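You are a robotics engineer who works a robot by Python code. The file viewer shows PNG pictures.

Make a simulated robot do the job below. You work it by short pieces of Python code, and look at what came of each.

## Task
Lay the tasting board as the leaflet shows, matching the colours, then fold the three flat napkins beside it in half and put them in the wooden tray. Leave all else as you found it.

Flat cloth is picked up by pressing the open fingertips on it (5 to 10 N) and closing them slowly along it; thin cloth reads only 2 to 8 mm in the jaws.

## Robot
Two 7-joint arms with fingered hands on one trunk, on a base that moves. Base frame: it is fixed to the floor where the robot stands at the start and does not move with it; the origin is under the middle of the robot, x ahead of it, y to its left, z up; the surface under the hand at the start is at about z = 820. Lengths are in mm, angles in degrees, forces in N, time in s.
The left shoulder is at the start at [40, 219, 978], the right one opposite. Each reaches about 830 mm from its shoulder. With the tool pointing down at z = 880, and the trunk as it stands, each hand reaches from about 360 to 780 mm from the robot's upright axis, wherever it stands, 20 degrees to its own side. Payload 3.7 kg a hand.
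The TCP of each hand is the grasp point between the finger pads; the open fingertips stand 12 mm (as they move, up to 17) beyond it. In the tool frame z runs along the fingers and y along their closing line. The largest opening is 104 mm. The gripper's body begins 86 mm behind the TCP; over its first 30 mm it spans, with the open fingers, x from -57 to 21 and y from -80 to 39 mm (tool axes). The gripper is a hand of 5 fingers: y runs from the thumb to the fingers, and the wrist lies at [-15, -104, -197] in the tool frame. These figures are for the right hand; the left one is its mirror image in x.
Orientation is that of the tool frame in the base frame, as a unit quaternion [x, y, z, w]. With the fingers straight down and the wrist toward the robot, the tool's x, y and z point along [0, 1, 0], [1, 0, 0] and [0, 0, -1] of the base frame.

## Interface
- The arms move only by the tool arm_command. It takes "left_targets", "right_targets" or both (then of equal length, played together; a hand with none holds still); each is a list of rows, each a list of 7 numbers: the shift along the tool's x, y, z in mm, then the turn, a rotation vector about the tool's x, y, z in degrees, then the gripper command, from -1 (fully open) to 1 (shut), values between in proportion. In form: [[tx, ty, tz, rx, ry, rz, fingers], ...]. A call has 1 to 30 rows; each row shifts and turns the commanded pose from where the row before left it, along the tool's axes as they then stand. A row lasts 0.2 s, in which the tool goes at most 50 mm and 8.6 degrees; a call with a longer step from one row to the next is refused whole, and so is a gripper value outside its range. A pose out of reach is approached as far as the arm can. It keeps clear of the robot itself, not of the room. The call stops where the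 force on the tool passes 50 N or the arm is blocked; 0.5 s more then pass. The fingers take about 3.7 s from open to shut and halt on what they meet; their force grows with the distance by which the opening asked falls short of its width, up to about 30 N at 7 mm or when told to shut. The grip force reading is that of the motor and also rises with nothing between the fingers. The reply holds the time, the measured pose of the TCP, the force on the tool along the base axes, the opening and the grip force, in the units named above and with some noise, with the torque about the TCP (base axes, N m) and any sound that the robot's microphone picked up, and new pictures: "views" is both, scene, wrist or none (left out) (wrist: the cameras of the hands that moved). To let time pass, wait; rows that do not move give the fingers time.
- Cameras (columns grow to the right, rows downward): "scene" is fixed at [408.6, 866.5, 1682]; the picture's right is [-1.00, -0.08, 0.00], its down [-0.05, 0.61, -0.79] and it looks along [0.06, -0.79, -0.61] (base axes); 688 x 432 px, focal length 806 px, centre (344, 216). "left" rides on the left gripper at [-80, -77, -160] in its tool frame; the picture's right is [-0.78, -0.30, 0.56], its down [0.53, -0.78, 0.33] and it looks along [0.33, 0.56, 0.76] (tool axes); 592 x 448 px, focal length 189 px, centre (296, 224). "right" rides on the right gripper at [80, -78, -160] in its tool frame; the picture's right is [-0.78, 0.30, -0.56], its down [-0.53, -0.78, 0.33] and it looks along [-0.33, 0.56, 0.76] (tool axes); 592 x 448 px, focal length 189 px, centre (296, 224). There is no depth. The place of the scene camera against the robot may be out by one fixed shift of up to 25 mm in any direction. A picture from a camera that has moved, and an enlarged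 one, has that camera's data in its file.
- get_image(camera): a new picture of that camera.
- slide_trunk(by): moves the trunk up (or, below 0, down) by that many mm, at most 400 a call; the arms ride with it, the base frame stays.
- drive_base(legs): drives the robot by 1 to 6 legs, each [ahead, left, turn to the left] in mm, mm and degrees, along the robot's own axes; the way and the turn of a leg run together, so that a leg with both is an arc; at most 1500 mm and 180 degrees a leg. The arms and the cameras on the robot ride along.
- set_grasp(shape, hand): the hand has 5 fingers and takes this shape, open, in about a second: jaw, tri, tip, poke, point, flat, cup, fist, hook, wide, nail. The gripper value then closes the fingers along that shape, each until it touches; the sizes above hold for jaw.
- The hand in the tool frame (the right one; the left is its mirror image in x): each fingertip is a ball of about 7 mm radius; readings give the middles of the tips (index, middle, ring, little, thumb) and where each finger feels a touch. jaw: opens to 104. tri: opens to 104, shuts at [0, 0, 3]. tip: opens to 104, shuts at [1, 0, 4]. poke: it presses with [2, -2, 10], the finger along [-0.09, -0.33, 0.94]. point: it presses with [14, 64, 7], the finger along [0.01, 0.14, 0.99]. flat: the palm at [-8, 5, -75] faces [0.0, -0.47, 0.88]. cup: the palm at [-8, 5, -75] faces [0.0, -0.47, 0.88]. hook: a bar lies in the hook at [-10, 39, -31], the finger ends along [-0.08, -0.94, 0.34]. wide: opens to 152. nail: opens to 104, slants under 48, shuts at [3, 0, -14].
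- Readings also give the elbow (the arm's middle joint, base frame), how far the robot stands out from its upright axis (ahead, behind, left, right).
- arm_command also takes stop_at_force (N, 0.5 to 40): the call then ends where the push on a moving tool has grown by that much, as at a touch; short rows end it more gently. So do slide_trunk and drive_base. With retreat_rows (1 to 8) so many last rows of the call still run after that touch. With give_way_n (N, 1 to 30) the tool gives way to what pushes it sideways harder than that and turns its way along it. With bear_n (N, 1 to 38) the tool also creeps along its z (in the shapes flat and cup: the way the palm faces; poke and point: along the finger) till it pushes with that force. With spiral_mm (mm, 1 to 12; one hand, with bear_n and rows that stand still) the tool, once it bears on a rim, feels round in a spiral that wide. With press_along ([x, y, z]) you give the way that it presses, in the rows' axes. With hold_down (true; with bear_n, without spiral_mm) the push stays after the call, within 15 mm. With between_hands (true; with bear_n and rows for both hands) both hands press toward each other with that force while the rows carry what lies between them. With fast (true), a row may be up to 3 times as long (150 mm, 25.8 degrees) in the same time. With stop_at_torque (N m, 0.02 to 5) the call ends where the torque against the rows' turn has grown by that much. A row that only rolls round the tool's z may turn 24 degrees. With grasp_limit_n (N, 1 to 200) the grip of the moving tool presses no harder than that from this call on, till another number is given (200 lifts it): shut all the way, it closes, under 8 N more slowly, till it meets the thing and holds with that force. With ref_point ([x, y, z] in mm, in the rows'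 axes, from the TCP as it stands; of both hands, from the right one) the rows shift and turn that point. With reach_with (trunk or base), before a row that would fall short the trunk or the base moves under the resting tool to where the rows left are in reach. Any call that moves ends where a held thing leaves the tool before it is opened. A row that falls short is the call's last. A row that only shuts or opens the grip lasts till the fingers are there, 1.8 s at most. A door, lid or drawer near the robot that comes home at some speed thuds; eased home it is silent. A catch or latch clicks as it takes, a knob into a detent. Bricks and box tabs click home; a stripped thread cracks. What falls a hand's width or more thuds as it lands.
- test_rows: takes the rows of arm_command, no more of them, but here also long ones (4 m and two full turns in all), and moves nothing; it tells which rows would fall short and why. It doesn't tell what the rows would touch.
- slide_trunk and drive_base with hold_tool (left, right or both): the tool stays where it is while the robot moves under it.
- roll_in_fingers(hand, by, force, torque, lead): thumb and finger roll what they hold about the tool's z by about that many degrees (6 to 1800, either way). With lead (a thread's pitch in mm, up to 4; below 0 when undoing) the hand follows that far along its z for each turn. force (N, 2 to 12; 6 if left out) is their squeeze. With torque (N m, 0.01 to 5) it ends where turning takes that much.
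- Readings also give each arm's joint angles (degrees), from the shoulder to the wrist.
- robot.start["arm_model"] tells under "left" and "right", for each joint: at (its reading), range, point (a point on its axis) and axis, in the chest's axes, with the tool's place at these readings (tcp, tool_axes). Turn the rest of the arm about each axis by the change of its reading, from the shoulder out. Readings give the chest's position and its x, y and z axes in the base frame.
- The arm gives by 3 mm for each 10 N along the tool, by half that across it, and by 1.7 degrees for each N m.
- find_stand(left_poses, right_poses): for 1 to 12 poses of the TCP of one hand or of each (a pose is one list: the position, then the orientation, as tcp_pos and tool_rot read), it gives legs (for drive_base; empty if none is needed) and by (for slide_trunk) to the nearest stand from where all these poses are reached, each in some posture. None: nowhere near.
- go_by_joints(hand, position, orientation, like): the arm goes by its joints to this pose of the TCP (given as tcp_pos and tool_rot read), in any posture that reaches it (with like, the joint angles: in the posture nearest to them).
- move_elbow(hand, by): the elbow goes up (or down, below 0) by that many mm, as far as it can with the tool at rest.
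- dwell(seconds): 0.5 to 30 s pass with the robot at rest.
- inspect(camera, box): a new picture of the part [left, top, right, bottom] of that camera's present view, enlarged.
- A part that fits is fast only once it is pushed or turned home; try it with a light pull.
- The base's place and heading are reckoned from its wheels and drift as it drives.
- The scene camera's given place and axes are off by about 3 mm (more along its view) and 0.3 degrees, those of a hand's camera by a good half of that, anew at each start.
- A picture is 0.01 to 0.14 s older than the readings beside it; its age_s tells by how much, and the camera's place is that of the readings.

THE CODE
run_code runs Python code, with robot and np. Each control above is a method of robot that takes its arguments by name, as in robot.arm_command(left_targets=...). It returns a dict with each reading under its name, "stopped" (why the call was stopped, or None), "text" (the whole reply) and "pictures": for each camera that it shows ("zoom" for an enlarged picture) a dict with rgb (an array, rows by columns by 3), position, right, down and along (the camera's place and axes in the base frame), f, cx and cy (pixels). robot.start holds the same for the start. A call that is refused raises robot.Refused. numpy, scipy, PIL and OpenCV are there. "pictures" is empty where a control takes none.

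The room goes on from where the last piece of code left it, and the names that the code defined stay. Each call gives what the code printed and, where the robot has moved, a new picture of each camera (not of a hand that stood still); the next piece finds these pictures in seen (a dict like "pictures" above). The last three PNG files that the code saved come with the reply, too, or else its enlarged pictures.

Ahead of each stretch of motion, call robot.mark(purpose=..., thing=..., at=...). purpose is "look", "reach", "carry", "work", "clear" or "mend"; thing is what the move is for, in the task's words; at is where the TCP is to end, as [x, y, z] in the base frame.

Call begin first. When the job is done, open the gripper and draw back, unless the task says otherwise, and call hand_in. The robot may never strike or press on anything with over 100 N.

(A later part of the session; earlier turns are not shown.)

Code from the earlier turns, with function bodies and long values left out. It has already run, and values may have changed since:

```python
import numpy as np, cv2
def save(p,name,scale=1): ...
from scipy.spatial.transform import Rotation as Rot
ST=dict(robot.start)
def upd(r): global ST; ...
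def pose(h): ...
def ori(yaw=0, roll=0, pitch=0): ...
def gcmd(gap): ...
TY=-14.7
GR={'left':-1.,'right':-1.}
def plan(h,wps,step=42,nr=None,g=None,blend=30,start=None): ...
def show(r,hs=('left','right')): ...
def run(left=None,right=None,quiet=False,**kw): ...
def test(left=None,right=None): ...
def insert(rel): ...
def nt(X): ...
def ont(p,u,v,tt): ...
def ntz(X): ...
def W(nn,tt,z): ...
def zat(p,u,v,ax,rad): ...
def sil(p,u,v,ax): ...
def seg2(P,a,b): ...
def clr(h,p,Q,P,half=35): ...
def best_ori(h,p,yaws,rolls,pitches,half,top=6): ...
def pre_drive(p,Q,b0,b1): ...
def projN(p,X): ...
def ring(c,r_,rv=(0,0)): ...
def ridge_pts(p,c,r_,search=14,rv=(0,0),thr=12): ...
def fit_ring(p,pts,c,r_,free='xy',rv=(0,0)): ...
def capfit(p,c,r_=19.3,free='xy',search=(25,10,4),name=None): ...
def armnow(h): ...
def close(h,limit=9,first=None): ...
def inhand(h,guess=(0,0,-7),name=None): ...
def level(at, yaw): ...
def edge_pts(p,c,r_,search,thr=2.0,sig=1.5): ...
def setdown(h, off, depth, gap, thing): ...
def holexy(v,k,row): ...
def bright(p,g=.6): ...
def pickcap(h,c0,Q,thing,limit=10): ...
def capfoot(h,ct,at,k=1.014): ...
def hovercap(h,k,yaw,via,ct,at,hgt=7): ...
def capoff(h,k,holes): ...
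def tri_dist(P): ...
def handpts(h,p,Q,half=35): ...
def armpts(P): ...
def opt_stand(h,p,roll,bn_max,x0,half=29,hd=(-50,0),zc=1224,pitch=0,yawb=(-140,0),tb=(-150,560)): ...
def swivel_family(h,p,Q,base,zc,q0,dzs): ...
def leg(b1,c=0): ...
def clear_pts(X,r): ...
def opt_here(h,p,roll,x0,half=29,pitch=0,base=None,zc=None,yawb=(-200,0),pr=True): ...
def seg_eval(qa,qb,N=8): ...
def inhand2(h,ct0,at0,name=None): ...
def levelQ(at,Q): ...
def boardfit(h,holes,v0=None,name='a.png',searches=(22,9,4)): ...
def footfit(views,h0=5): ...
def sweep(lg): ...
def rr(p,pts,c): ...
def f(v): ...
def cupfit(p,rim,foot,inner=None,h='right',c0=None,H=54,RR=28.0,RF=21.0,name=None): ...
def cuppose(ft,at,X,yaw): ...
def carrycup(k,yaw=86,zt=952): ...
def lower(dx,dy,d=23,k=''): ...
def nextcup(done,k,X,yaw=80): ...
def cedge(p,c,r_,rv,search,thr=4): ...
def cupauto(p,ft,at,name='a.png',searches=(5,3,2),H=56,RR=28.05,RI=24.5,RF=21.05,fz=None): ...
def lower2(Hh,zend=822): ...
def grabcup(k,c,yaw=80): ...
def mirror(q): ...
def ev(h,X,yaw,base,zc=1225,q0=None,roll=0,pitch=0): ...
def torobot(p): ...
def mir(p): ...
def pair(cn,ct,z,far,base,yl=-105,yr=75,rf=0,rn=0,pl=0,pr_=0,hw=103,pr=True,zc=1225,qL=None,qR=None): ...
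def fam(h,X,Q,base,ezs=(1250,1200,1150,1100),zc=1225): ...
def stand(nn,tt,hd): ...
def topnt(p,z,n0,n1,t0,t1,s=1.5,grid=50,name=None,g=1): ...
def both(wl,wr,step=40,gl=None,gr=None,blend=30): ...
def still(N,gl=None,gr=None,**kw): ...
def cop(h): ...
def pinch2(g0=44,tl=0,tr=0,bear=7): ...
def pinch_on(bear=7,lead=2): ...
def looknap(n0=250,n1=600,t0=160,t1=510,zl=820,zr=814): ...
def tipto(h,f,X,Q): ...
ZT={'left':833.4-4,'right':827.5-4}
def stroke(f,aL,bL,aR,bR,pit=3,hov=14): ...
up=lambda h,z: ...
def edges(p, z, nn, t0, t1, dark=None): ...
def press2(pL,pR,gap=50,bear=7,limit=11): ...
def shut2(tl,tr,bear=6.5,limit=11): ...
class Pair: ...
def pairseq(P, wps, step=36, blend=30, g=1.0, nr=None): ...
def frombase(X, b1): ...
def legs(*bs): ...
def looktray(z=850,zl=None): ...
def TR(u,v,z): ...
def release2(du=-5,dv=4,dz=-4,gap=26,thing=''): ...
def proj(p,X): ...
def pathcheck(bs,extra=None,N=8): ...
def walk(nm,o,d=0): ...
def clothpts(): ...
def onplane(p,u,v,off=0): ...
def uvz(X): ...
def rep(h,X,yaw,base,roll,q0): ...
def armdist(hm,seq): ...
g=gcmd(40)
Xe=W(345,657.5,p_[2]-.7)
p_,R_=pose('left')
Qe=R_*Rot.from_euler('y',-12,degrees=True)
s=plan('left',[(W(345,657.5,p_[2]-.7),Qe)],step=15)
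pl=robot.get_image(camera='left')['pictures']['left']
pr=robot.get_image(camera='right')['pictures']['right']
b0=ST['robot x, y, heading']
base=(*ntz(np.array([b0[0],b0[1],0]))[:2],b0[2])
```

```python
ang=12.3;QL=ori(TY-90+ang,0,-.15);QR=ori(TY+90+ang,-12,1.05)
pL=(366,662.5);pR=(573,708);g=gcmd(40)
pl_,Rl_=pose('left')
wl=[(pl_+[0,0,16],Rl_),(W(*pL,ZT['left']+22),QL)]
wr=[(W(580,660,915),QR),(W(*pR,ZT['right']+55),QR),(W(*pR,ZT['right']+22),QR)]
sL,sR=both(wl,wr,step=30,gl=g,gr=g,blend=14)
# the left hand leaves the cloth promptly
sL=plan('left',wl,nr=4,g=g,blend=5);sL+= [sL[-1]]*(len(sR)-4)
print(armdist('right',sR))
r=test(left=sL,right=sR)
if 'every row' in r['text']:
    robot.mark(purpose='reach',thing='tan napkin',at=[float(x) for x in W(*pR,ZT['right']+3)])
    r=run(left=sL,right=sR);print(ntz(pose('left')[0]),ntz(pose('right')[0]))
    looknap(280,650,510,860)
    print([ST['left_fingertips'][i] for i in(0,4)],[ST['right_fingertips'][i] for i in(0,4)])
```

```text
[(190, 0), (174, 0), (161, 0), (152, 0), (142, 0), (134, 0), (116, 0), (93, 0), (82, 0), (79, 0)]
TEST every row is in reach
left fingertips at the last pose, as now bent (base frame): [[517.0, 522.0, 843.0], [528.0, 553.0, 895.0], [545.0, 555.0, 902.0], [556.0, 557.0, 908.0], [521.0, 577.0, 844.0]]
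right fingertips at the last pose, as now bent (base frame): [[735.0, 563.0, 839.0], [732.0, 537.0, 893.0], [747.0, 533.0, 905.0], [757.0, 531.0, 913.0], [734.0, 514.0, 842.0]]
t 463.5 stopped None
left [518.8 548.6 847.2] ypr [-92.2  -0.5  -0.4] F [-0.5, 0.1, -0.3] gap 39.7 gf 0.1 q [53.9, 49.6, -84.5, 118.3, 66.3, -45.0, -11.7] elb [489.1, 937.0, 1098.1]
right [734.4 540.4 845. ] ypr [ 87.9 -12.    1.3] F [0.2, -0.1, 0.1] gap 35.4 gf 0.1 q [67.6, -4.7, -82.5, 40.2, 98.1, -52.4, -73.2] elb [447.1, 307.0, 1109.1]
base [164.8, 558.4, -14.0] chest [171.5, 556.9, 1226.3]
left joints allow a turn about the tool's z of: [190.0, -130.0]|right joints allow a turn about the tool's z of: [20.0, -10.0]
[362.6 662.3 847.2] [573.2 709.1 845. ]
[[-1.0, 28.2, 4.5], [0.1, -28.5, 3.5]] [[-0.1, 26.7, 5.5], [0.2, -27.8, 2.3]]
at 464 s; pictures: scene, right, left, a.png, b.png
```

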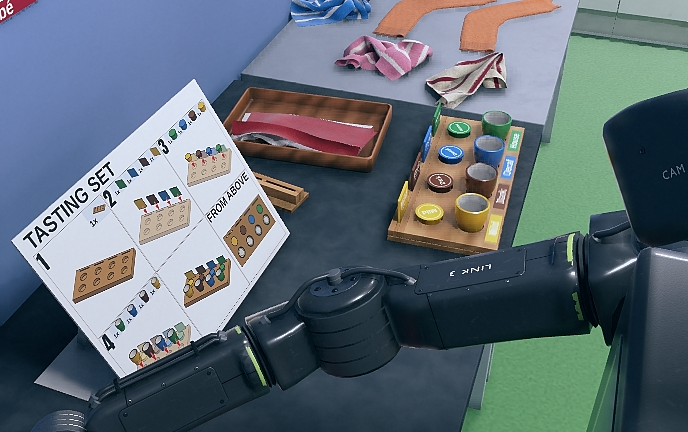

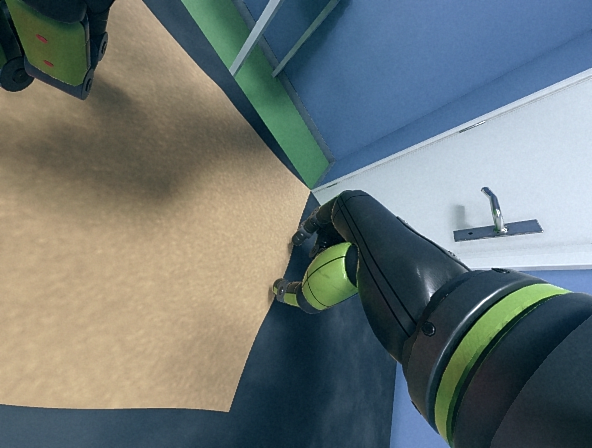

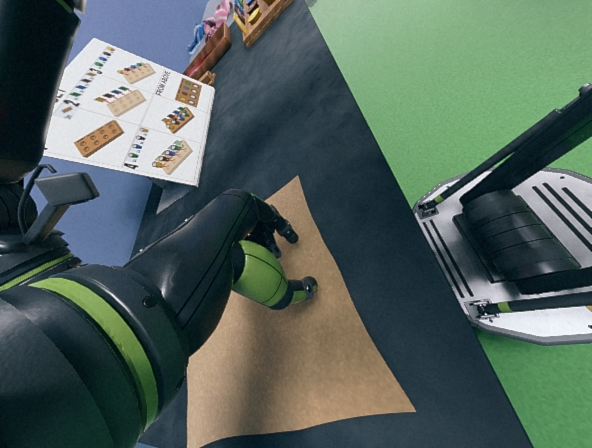

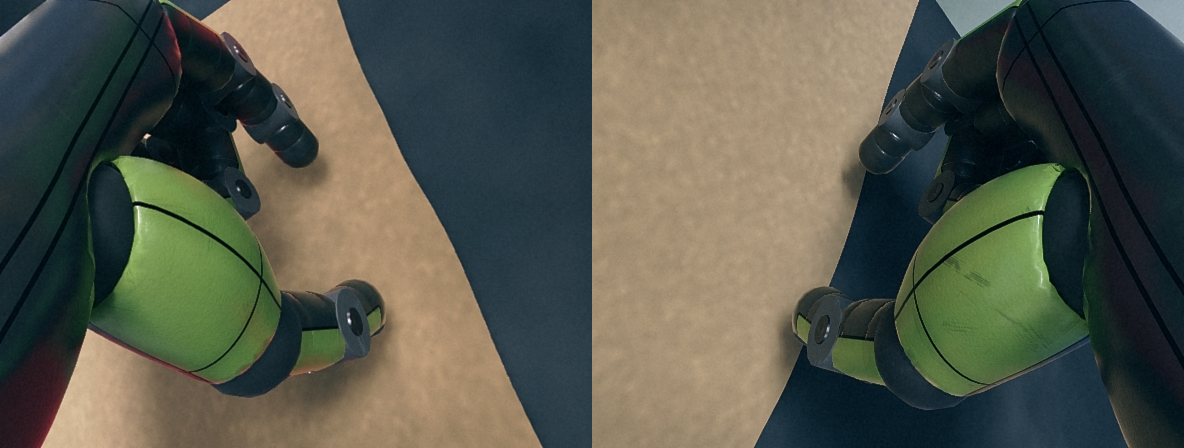

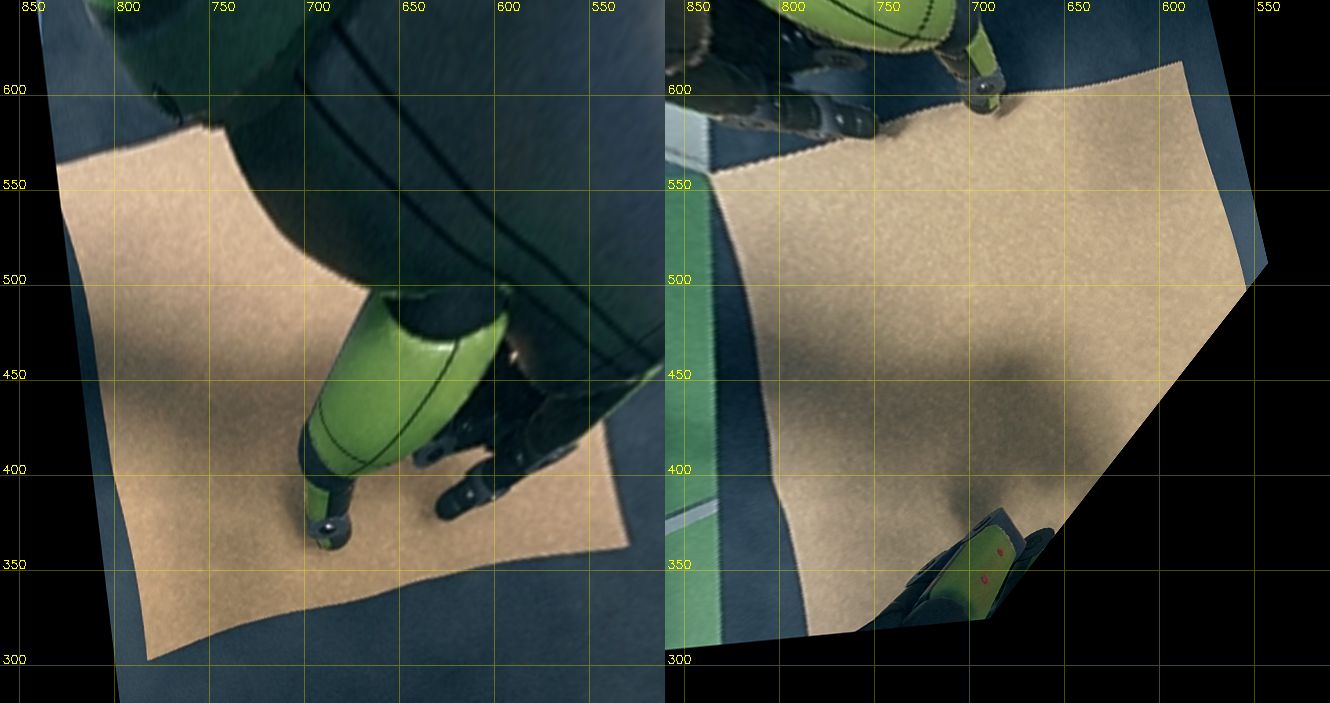

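```python
pL=(364,662.5);pR=(567,707.5)
robot.mark(purpose='reach',thing='tan napkin',at=[float(x) for x in W(*pR,ZT['right']+3)])
r=press2(pL,pR,gap=39,limit=10)
looknap(280,650,510,860)
```

```text
t 466.7 stopped None
left [521.1 548.1 833.2] ypr [-92.2   0.   -0.6] F [0.3, -0.1, 5.0] gap 41.8 gf 6.9 q [52.4, 49.1, -85.0, 116.2, 65.3, -43.1, -13.2] elb [487.0, 936.1, 1092.0]
right [729.3 540.  828.2] ypr [ 87.4 -11.9   0.9] F [-1.5, 0.1, 6.7] gap 38.9 gf 0.0 q [65.5, -4.9, -82.0, 39.0, 97.7, -51.2, -74.7] elb [442.9, 309.1, 1099.1]
base [164.8, 558.4, -14.0] chest [169.8, 556.8, 1226.3]
left_mean force: [-0.33, -0.03, 4.73]|right_mean force: [-0.96, -0.18, 4.74]|right_touch: [[2.2, 28.6, 11.9], -, -, -, [4.4, -32.1, 12.7]]|left joints allow a turn about the tool's z of: [190.0, -130.0]|right joints allow a turn about the tool's z of: [20.0, -10.0]
left F tool [ 0.3  0.1 -5. ] T [-197.   88.  -89.] centre of pressure x,y [17.7 39.4]
right F tool [ 0.1 -0.1 -6.9] T [-79.  73.  -5.] centre of pressure x,y [10.7 11.5]
[365.  662.4 833.2] [568.4 707.4 828.2]
at 467 s; pictures: scene, right, left, a.png, b.png
```

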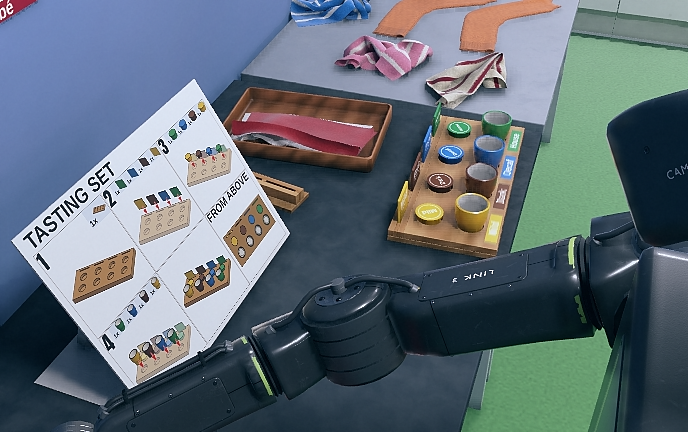

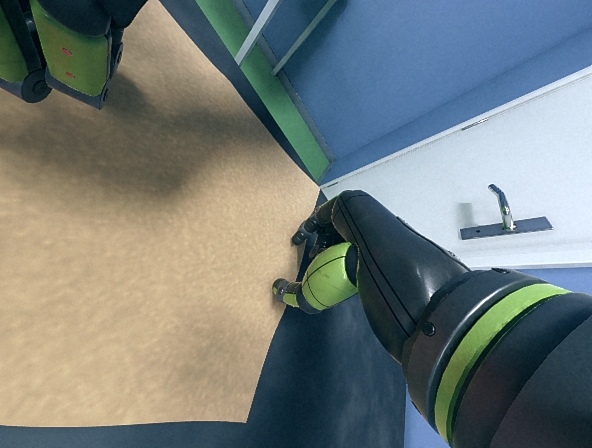

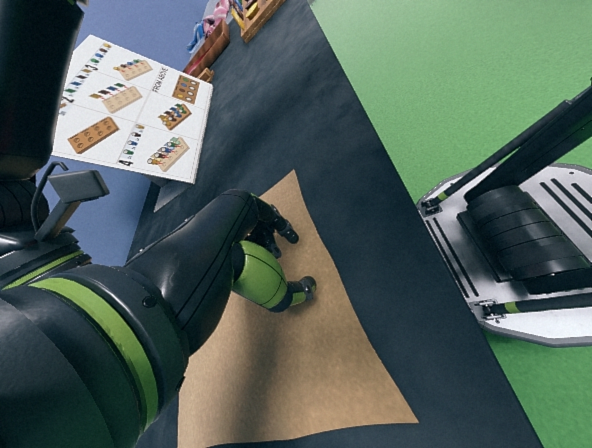

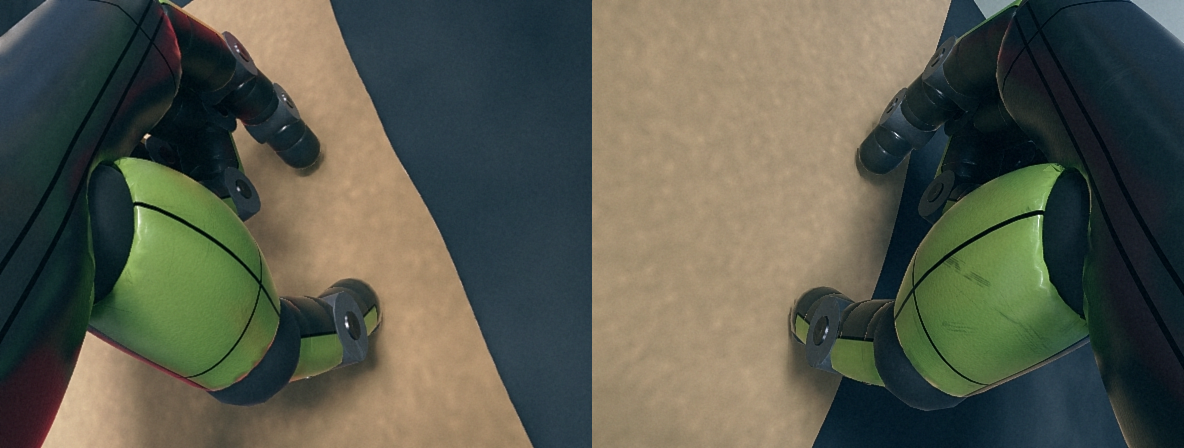

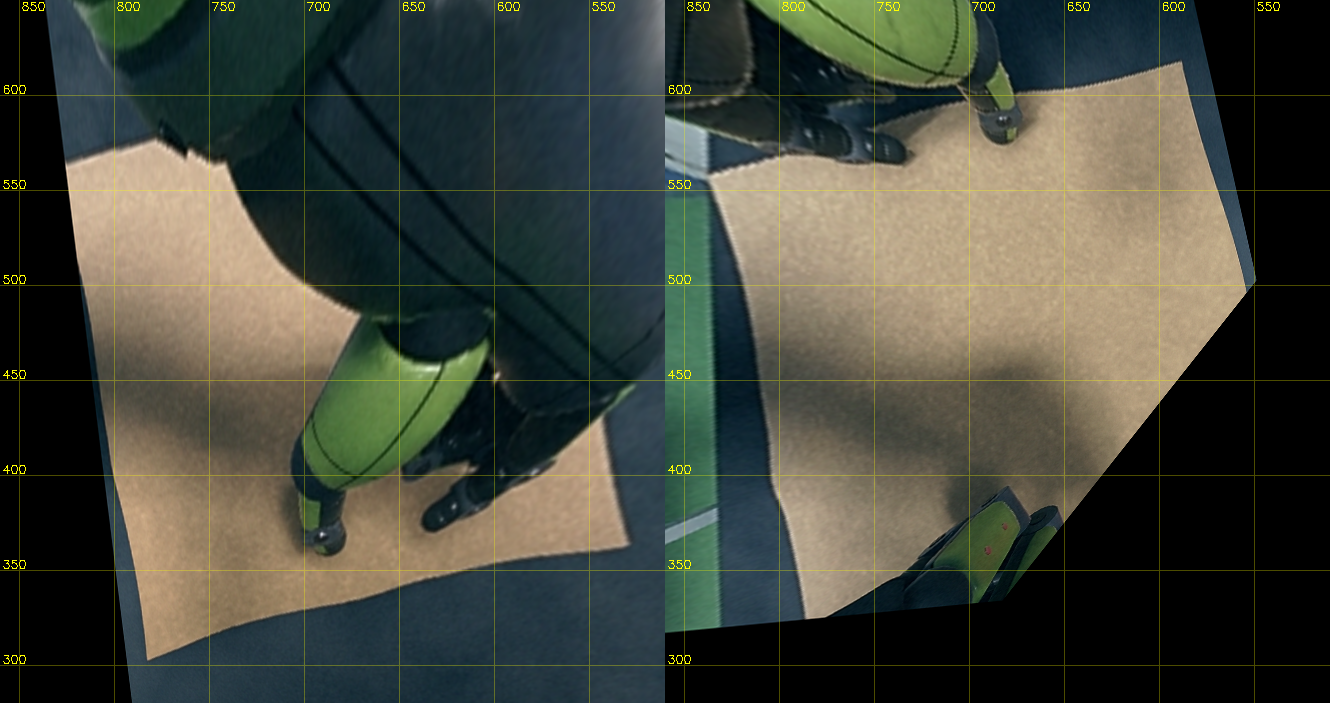

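```python
g=GR['left']
robot.mark(purpose='work',thing='tan napkin',at=[float(x) for x in pose('right')[0]])
r=upd(robot.arm_command(left_targets=[[0,0,0,-.35,0,0,g],[0,0,0,0,0,0,g]],right_targets=[[0,0,0,-.05,0,0,g],[0,0,0,0,0,0,g]],bear_n=7));cop('left');cop('right')
F=pose('left')[1].inv().apply(ST['left_force']);T=pose('left')[1].inv().apply(ST['left_ft_torque'])*1000;cy=T[0]/F[2]
tl=float(np.clip(-cy/100,-.3,.3));print('tl',tl)
r=shut2(tl,0,bear=6,limit=10)
if ST['left_finger_gap']>6 or ST['right_finger_gap']>6:
    r=upd(robot.dwell(seconds=1.5));show(r)
looknap(280,650,510,860)
```

```text
left F tool [-0.6 -1.  -3.2] T [-69.  33. -20.] centre of pressure x,y [10.2 21.5]
right F tool [-0.1  0.1 -1.9] T [77. -3. 25.] centre of pressure x,y [ -1.5 -39.9]
tl -0.2147625931297925
t 469.0 stopped None
left [520.8 548.2 833.9] ypr [-92.2   0.   -0.6] F [-0.7, -0.5, 8.1] gap 22.3 gf 0.1 q [52.3, 49.1, -84.9, 116.4, 65.2, -43.2, -13.0] elb [486.9, 936.0, 1091.9]
right [730.5 541.3 829.1] ypr [ 87.4 -12.    0.5] F [-0.1, 0.6, 4.9] gap 5.2 gf 0.1 q [65.4, -5.1, -81.6, 38.5, 97.9, -51.3, -75.3] elb [442.9, 311.0, 1099.0]
base [164.8, 558.4, -13.9] chest [170.0, 556.8, 1226.4]
left_mean force: [-0.32, -1.9, 5.8]|left_touch: [-, -, -, -, [-3.6, -18.2, 11.8]]|right_mean force: [-1.55, -1.98, 6.14]|right_touch: [[4.1, 11.0, 13.7], -, -, -, -]|left joints allow a turn about the tool's z of: [190.0, -110.0]|right joints allow a turn about the tool's z of: [20.0, -10.0]
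left F tool [-0.7  0.6 -8.1] T [-28.  62. -59.] centre of pressure x,y [7.6 3.4]
right F tool [-0.9  0.5 -4.8] T [-65.  33.  24.] centre of pressure x,y [ 6.9 13.5]
[[1.2, 24.0, 4.2], [0.4, -15.0, 2.5]] [[0.6, 8.3, 4.9], [-0.1, -13.6, 3.1]]
t 470.5 stopped None
left [520.6 549.5 831.5] ypr [-92.2   0.   -0.2] F [-0.2, 1.3, 3.3] gap 12.8 gf 10.3 q [52.2, 49.1, -85.1, 116.2, 65.1, -43.4, -13.1] elb [486.9, 936.0, 1091.9]
right [729.9 539.2 828.9] ypr [ 87.4 -11.8   0.7] F [-2.4, -2.3, 5.7] gap 0.0 gf 10.1 q [65.5, -5.0, -81.7, 38.7, 97.8, -51.4, -75.1] elb [442.9, 309.9, 1099.1]
base [164.8, 558.4, -14.0] chest [169.6, 556.5, 1226.4]
left_mean force: [-0.53, 1.86, 5.92]|right_mean force: [-1.49, -1.3, 5.78]
at 471 s; pictures: scene, right, left, a.png, b.png
```

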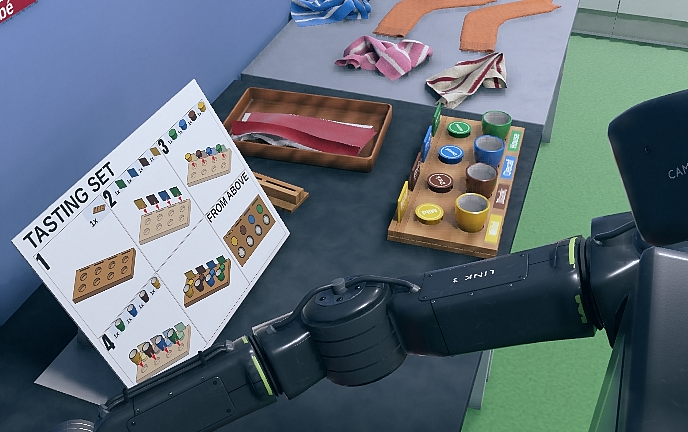

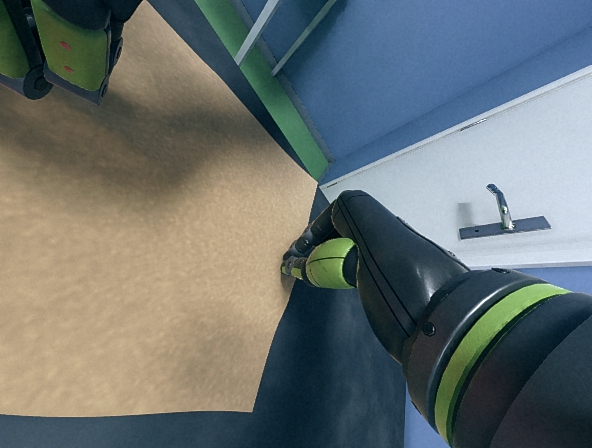

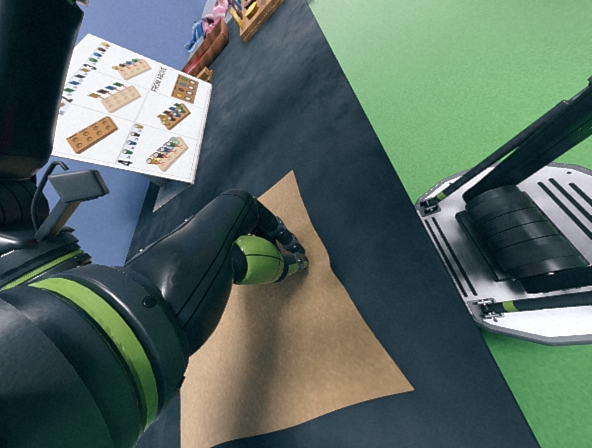

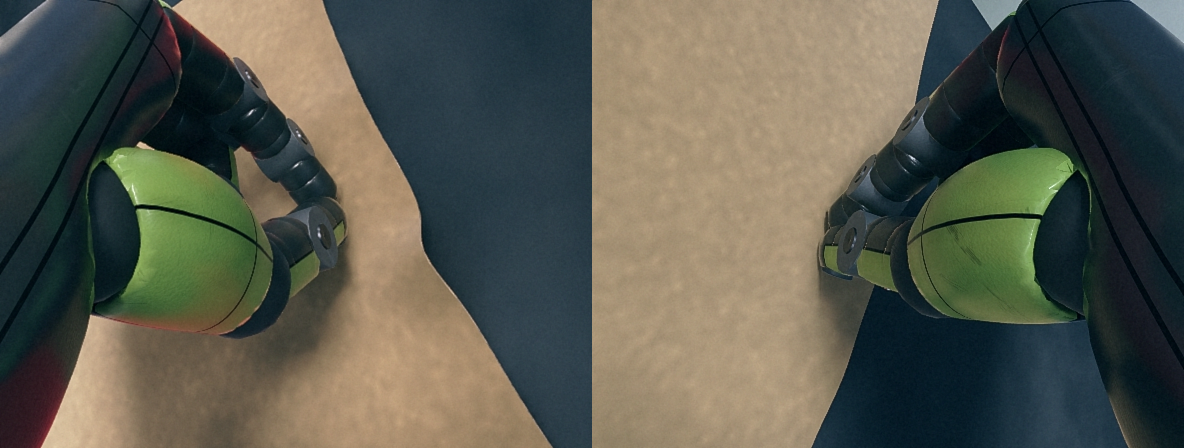

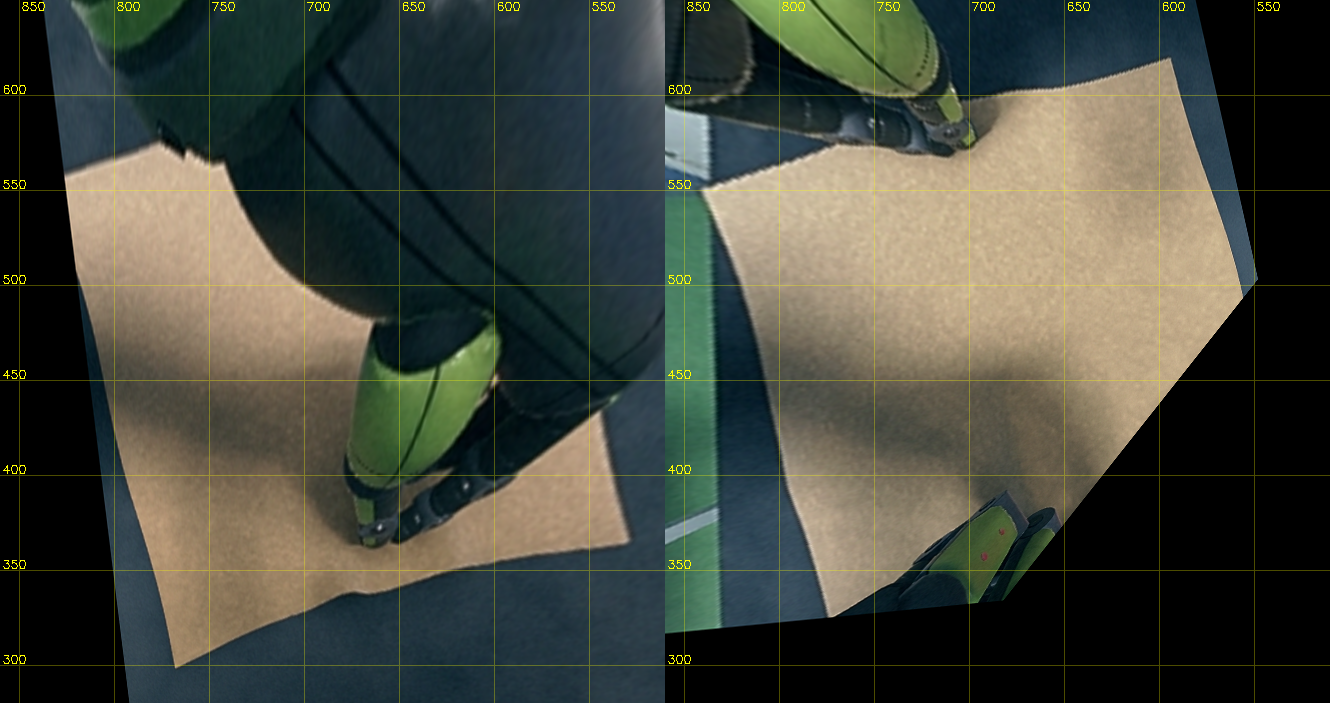

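```python
robot.mark(purpose='mend',thing='tan napkin',at=[float(x) for x in pose('right')[0]+[0,0,18]])
g=gcmd(53)
sL=plan('left',[(pose('left')[0]+[0,0,17],pose('left')[1])],nr=3);sR=plan('right',[(pose('right')[0]+[0,0,17],pose('right')[1])],nr=3)
sL=[(a,b_,gg) for (a,b_,_),gg in zip(sL+[sL[-1]],(1,g,g,g))];sR=[(a,b_,gg) for (a,b_,_),gg in zip(sR+[sR[-1]],(1,g,g,g))]
r=run(left=sL,right=sR)
looknap(280,650,510,860)
print([ST['left_fingertips'][i] for i in(0,4)],[ST['right_fingertips'][i] for i in(0,4)])
```

```text
t 472.6 stopped None
left [521.3 549.9 847.2] ypr [-92.2  -0.1  -0.1] F [-0.8, 0.1, -0.3] gap 51.3 gf 0.1 q [53.6, 49.8, -84.2, 118.4, 65.9, -45.3, -11.8] elb [487.9, 938.1, 1097.9]
right [730.8 539.7 843.5] ypr [ 87.4 -12.    0.5] F [0.0, -0.2, 0.1] gap 50.2 gf 0.2 q [66.7, -3.4, -81.6, 42.4, 97.0, -52.0, -72.2] elb [444.9, 300.9, 1105.0]
base [164.8, 558.4, -14.0] chest [171.4, 556.9, 1226.3]
left joints allow a turn about the tool's z of: [190.0, -130.0]|right joints allow a turn about the tool's z of: [20.0, -10.0]
[[0.0, 34.0, 3.8], [0.1, -34.1, 3.1]] [[0.4, 33.5, 2.9], [-0.5, -34.3, 3.7]]
at 473 s; pictures: scene, right, left, a.png, b.png
```

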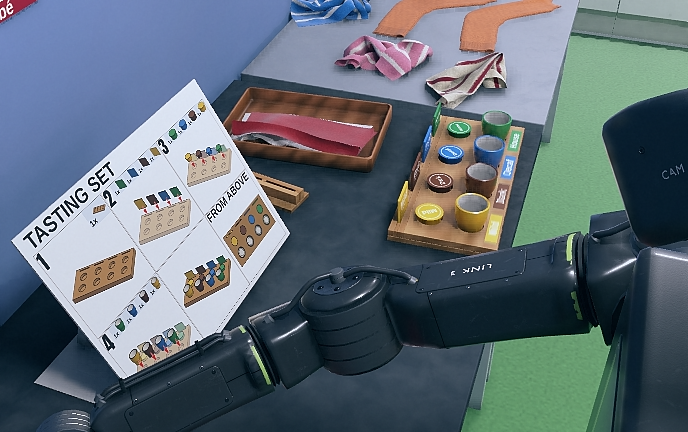

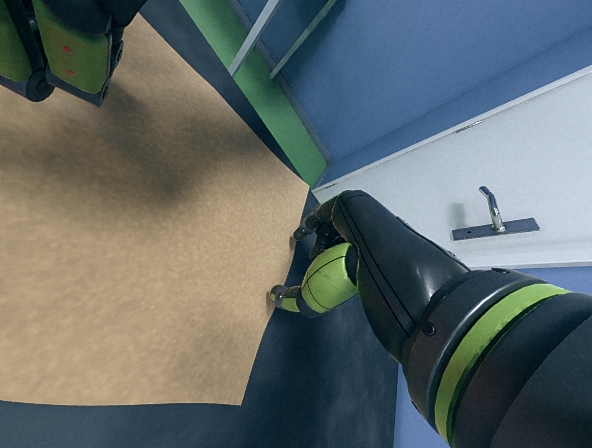

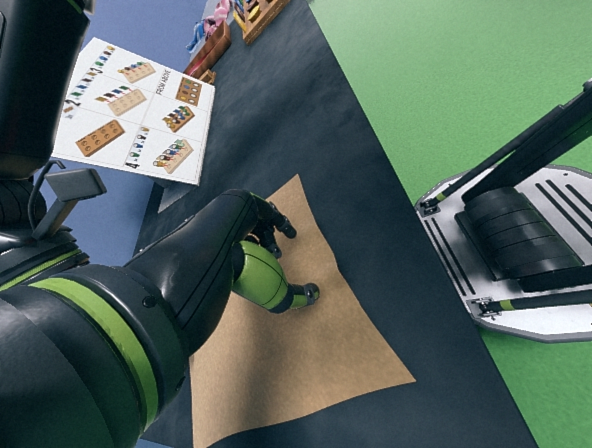

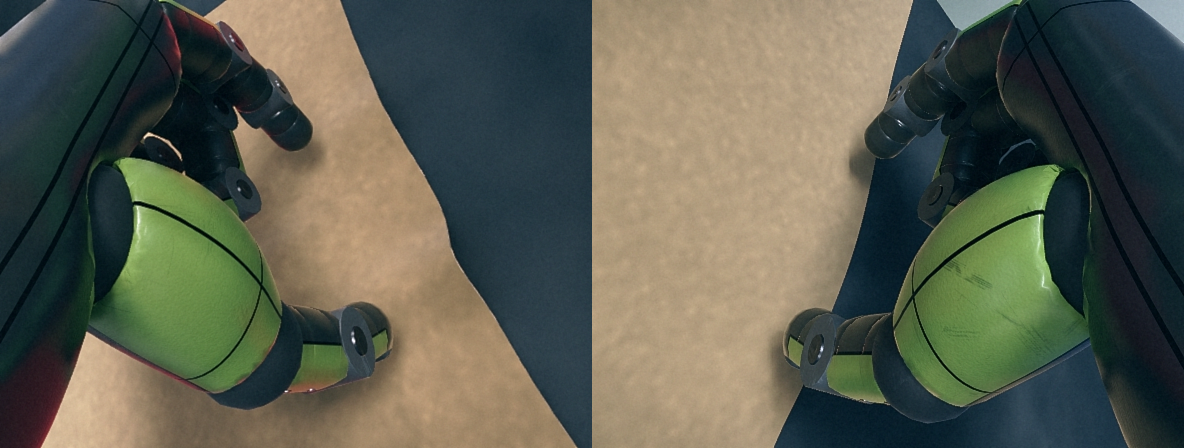

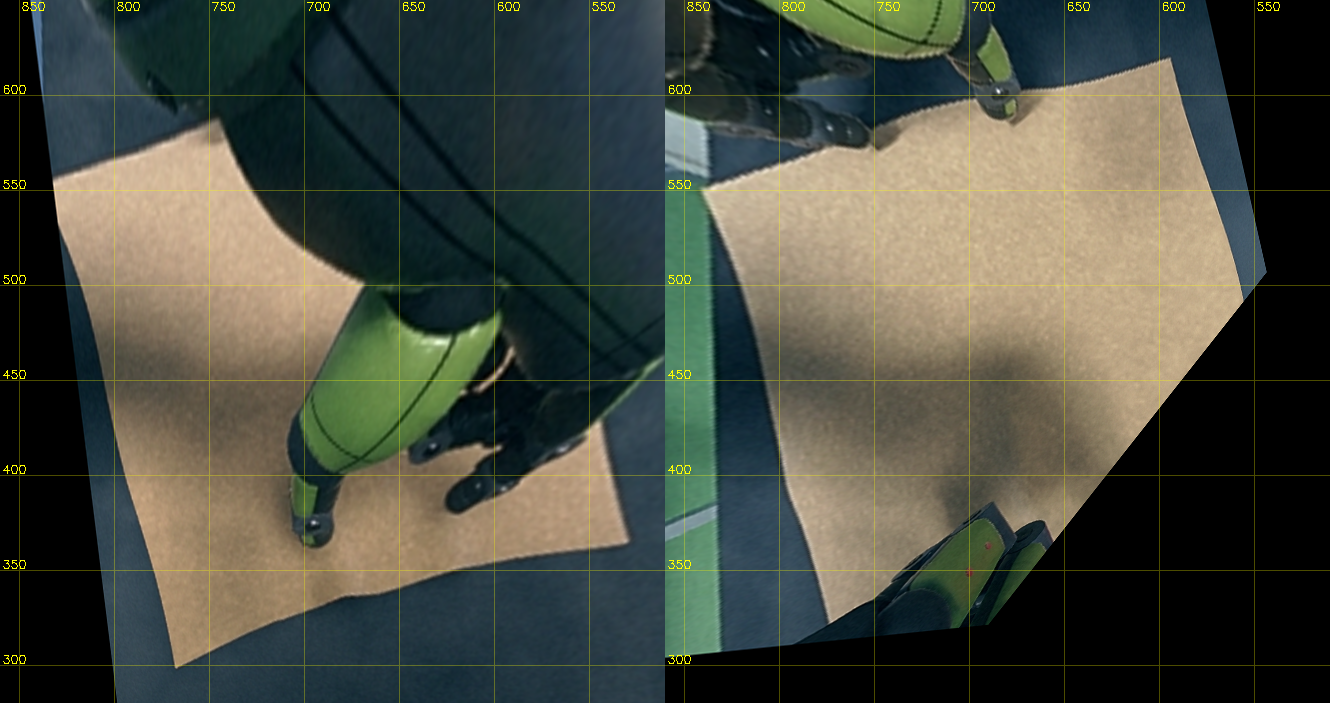

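```python
ang=15;QL=ori(TY-90+ang,0,-.45);QR=ori(TY+90+ang-1,-12,.95)
pL=(364,657.5);pR=(565,712)
robot.mark(purpose='mend',thing='tan napkin',at=[float(x) for x in W(*pR,ZT['right']+3)])
r=press2(pL,pR,gap=52,bear=7.5,limit=11)
looknap(280,650,510,860)
```

```text
t 475.2 stopped None
left [518.8 542.3 833.7] ypr [-89.9  -0.   -0.7] F [-0.8, 1.1, 7.9] gap 54.2 gf 0.0 q [51.2, 48.4, -84.1, 117.0, 61.5, -43.6, -8.3] elb [485.9, 932.8, 1087.1]
right [728.2 546.4 827.6] ypr [ 89.2 -11.8   0.3] F [-1.4, -1.2, 6.2] gap 51.9 gf 0.0 q [65.0, -6.6, -80.1, 36.2, 98.1, -52.8, -78.4] elb [443.1, 319.0, 1097.9]
base [164.8, 558.4, -14.0] chest [169.2, 556.7, 1226.2]
left_mean force: [-0.59, 0.57, 5.19]|right_mean force: [-1.11, -1.01, 5.58]|right_touch: [[2.5, 35.2, 12.2], -, -, -, -]|left joints allow a turn about the tool's z of: [200.0, -130.0]|right joints allow a turn about the tool's z of: [20.0, -10.0]
left F tool [-0.8 -1.  -7.9] T [ 80.  61. -29.] centre of pressure x,y [  7.6 -10.1]
right F tool [ 0.1 -1.2 -6.3] T [-145.   71.  -62.] centre of pressure x,y [11.3 22.8]
[364.2 656.2 833.7] [565.7 713.3 827.6]
at 475 s; pictures: scene, right, left, a.png, b.png
```

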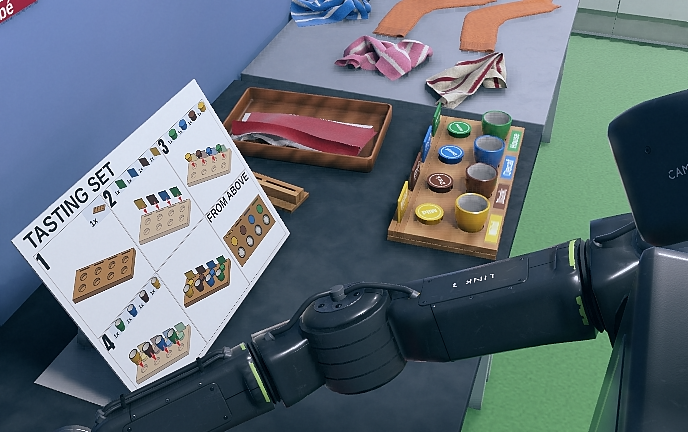

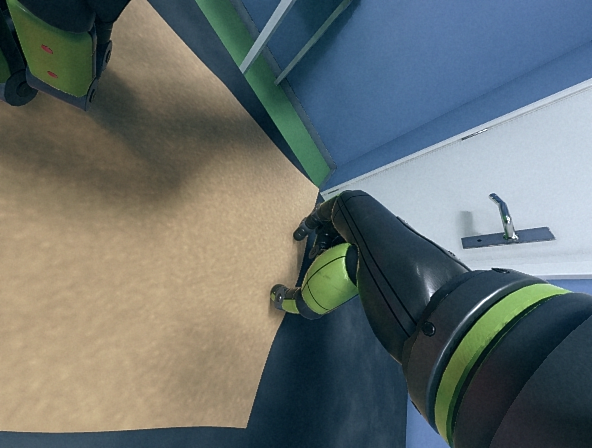

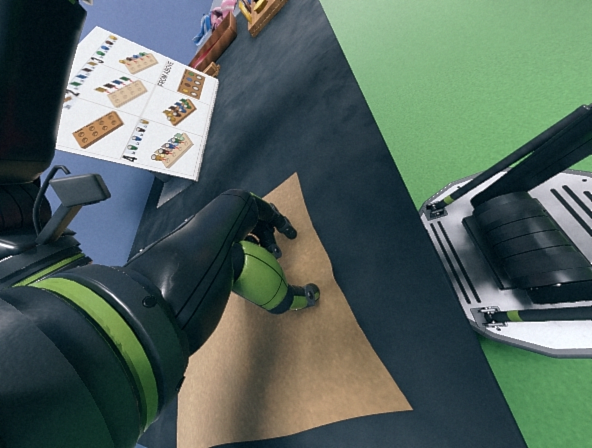

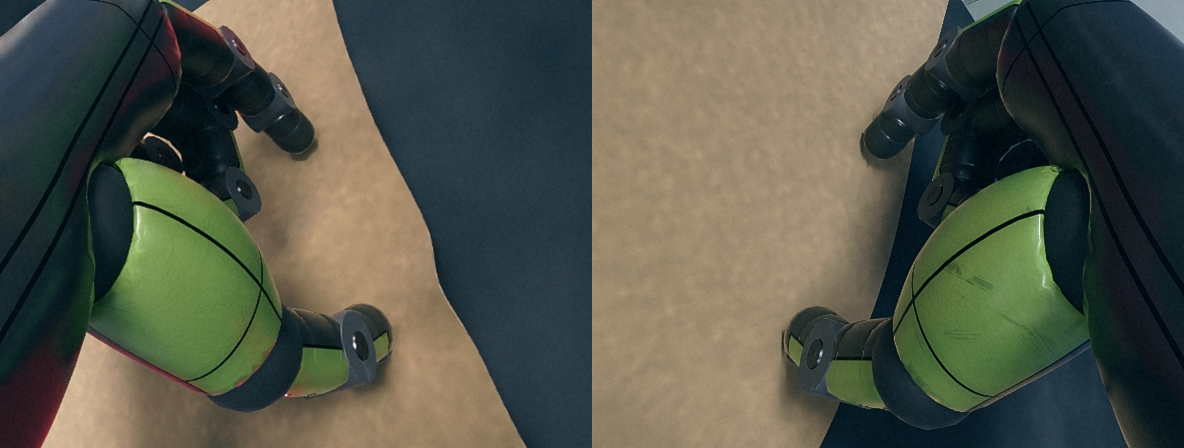

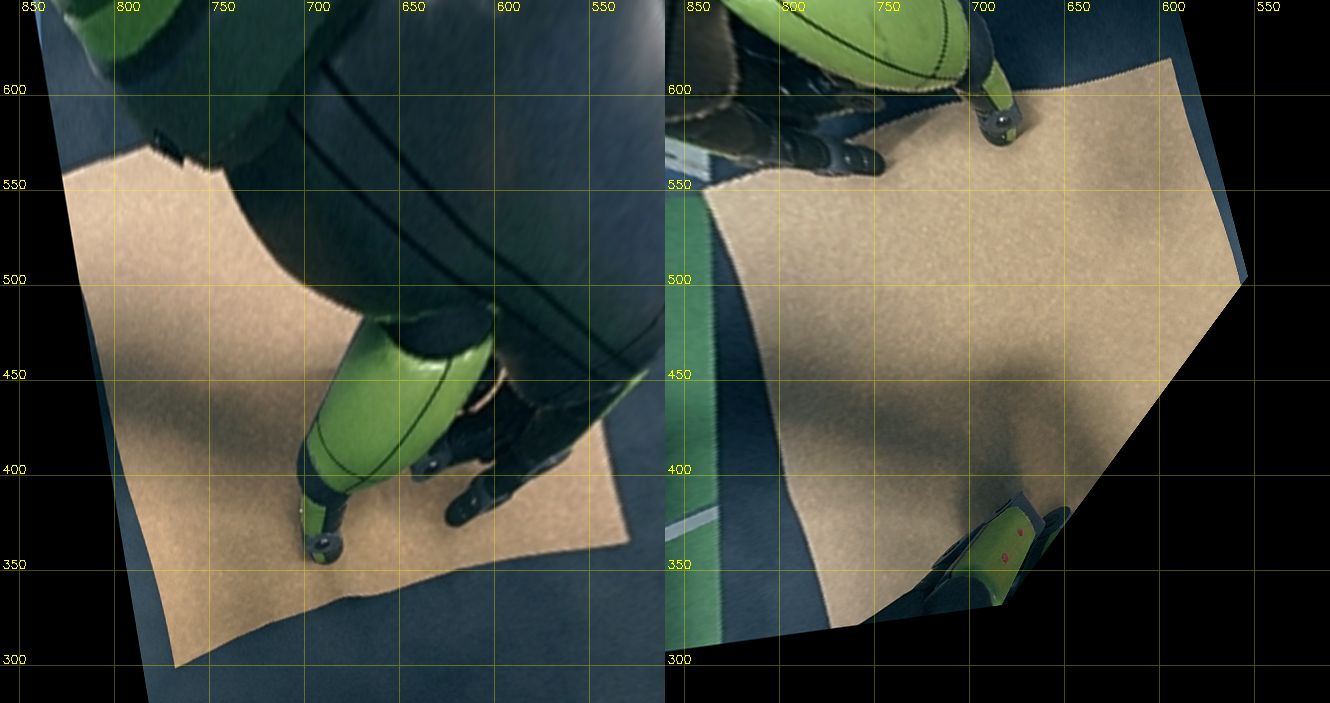

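```python
robot.mark(purpose='work',thing='tan napkin',at=[float(x) for x in pose('right')[0]])
r=shut2(.08,-.2,bear=7,limit=11)
if ST['left_finger_gap']>6 or ST['right_finger_gap']>6:
    r=upd(robot.dwell(seconds=1.5));show(r)
looknap(280,650,510,860)
```

```text
t 476.5 stopped None
left [518.6 540.9 833.8] ypr [-89.9  -0.1  -1. ] F [-1.2, -1.6, 4.8] gap 44.7 gf 0.1 q [51.1, 48.2, -84.1, 117.1, 61.3, -43.5, -8.2] elb [485.9, 932.0, 1085.9]
right [728.4 548.6 828.3] ypr [ 89.3 -12.    0.3] F [0.4, 1.9, 5.1] gap 43.5 gf 0.1 q [65.1, -6.6, -80.3, 36.7, 97.8, -52.6, -77.9] elb [443.1, 319.0, 1097.9]
base [164.8, 558.4, -13.9] chest [170.3, 556.9, 1226.3]
left_mean force: [-1.22, -0.31, 6.27]|right_mean force: [-0.75, 0.37, 6.31]|right_touch: [[3.3, 30.9, 12.8], -, -, -, -]|left joints allow a turn about the tool's z of: [200.0, -130.0]|right joints allow a turn about the tool's z of: [20.0, -10.0]
left F tool [-1.2  1.7 -4.8] T [-200.   70.  -38.] centre of pressure x,y [14.7 42. ]
right F tool [-1.4  1.9 -4.9] T [-209.   -7.   75.] centre of pressure x,y [-1.4 42.5]
[[0.2, 27.3, 4.3], [0.4, -34.9, 2.1]] [[0.1, 28.1, 4.7], [-0.1, -33.8, 1.3]]
t 478.0 stopped None
left [519.1 542.2 832.4] ypr [-89.9  -0.   -0.7] F [0.4, -1.7, 4.0] gap 13.0 gf 10.6 q [51.1, 48.2, -84.2, 116.9, 61.3, -43.7, -8.2] elb [485.9, 932.0, 1085.9]
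right [728.4 549.7 829.7] ypr [ 89.3 -12.1   0. ] F [0.7, 3.3, 6.6] gap 22.9 gf 0.1 q [65.1, -6.5, -80.2, 37.0, 97.9, -52.6, -77.8] elb [443.1, 318.1, 1098.0]
base [164.8, 558.4, -14.0] chest [170.3, 557.4, 1226.3]
left_mean force: [-0.59, 0.62, 4.38]|right_mean force: [0.23, 2.98, 5.75]|right_touch: [[2.6, 17.8, 14.9], -, -, -, -]
at 479 s; pictures: scene, right, left, a.png, b.png
```

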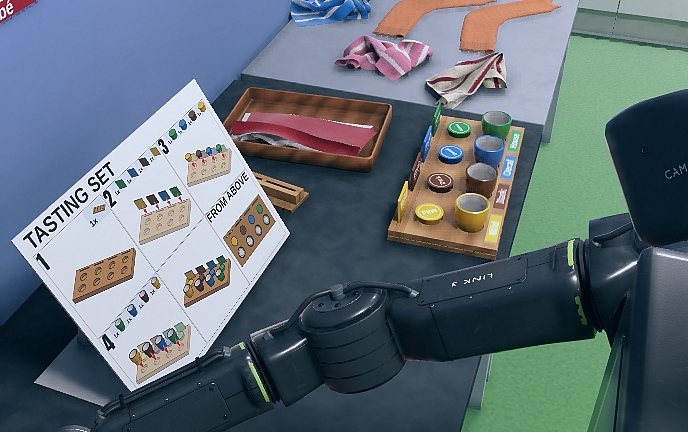

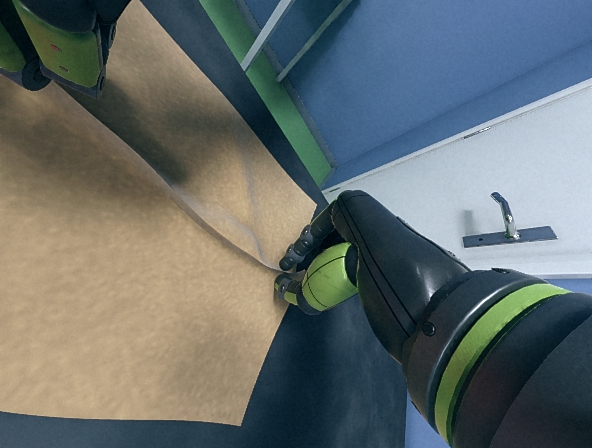

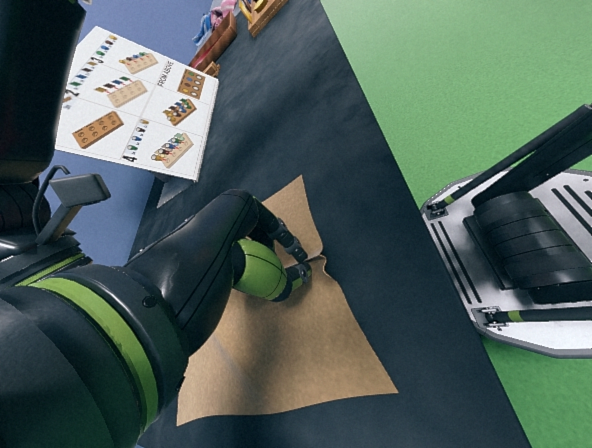

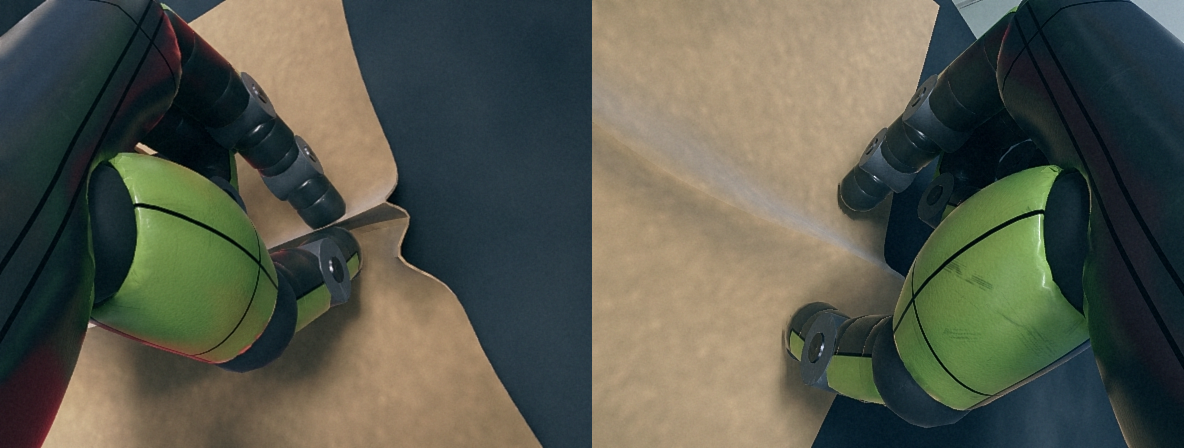

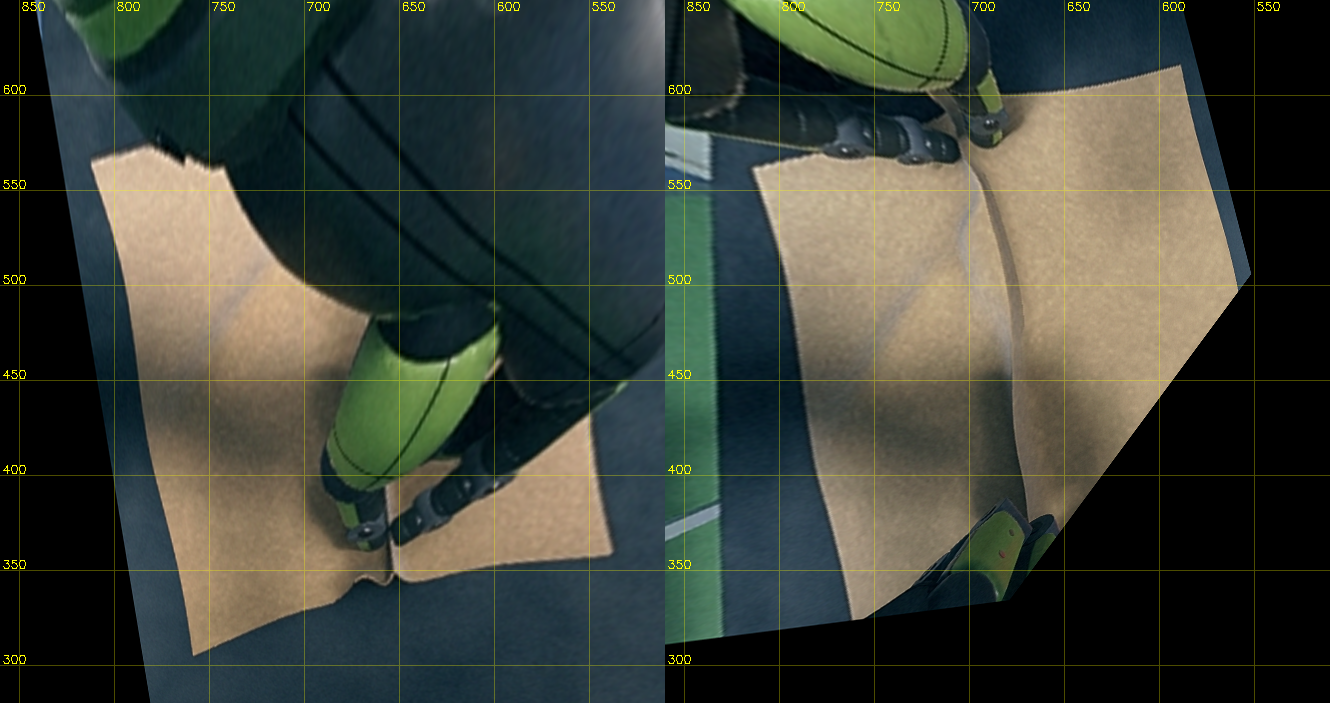

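```python
r=upd(robot.dwell(seconds=1.0));show(r);print([ST['left_fingertips'][i] for i in(0,4)],[ST['right_fingertips'][i] for i in(0,4)])
looknap(280,650,510,860)
```

```text
t 480.2 stopped None
left [519.8 541.3 833.7] ypr [-89.9   0.1  -0.8] F [1.3, -1.9, 5.5] gap 7.5 gf 10.9 q [51.2, 48.3, -84.1, 117.0, 61.4, -43.6, -8.3] elb [486.0, 933.1, 1087.1]
right [728.6 544.  827.2] ypr [ 89.3 -11.9   1.1] F [-0.8, -3.8, 6.3] gap 2.0 gf 10.8 q [65.3, -6.5, -80.7, 36.7, 97.3, -52.8, -77.4] elb [444.0, 318.0, 1099.0]
base [164.8, 558.4, -14.0] chest [170.2, 555.8, 1226.4]
left_mean force: [1.33, -1.9, 5.42]|right_mean force: [-0.87, -3.78, 6.26]|right_touch: [-, -, -, -, [4.5, -23.8, 10.7]]
[[-2.8, 0.5, 2.2], [-1.1, -12.3, 1.9]] [[2.9, -7.2, 0.6], [0.7, -19.9, 2.0]]
at 480 s; pictures: scene, right, a.png, b.png
```

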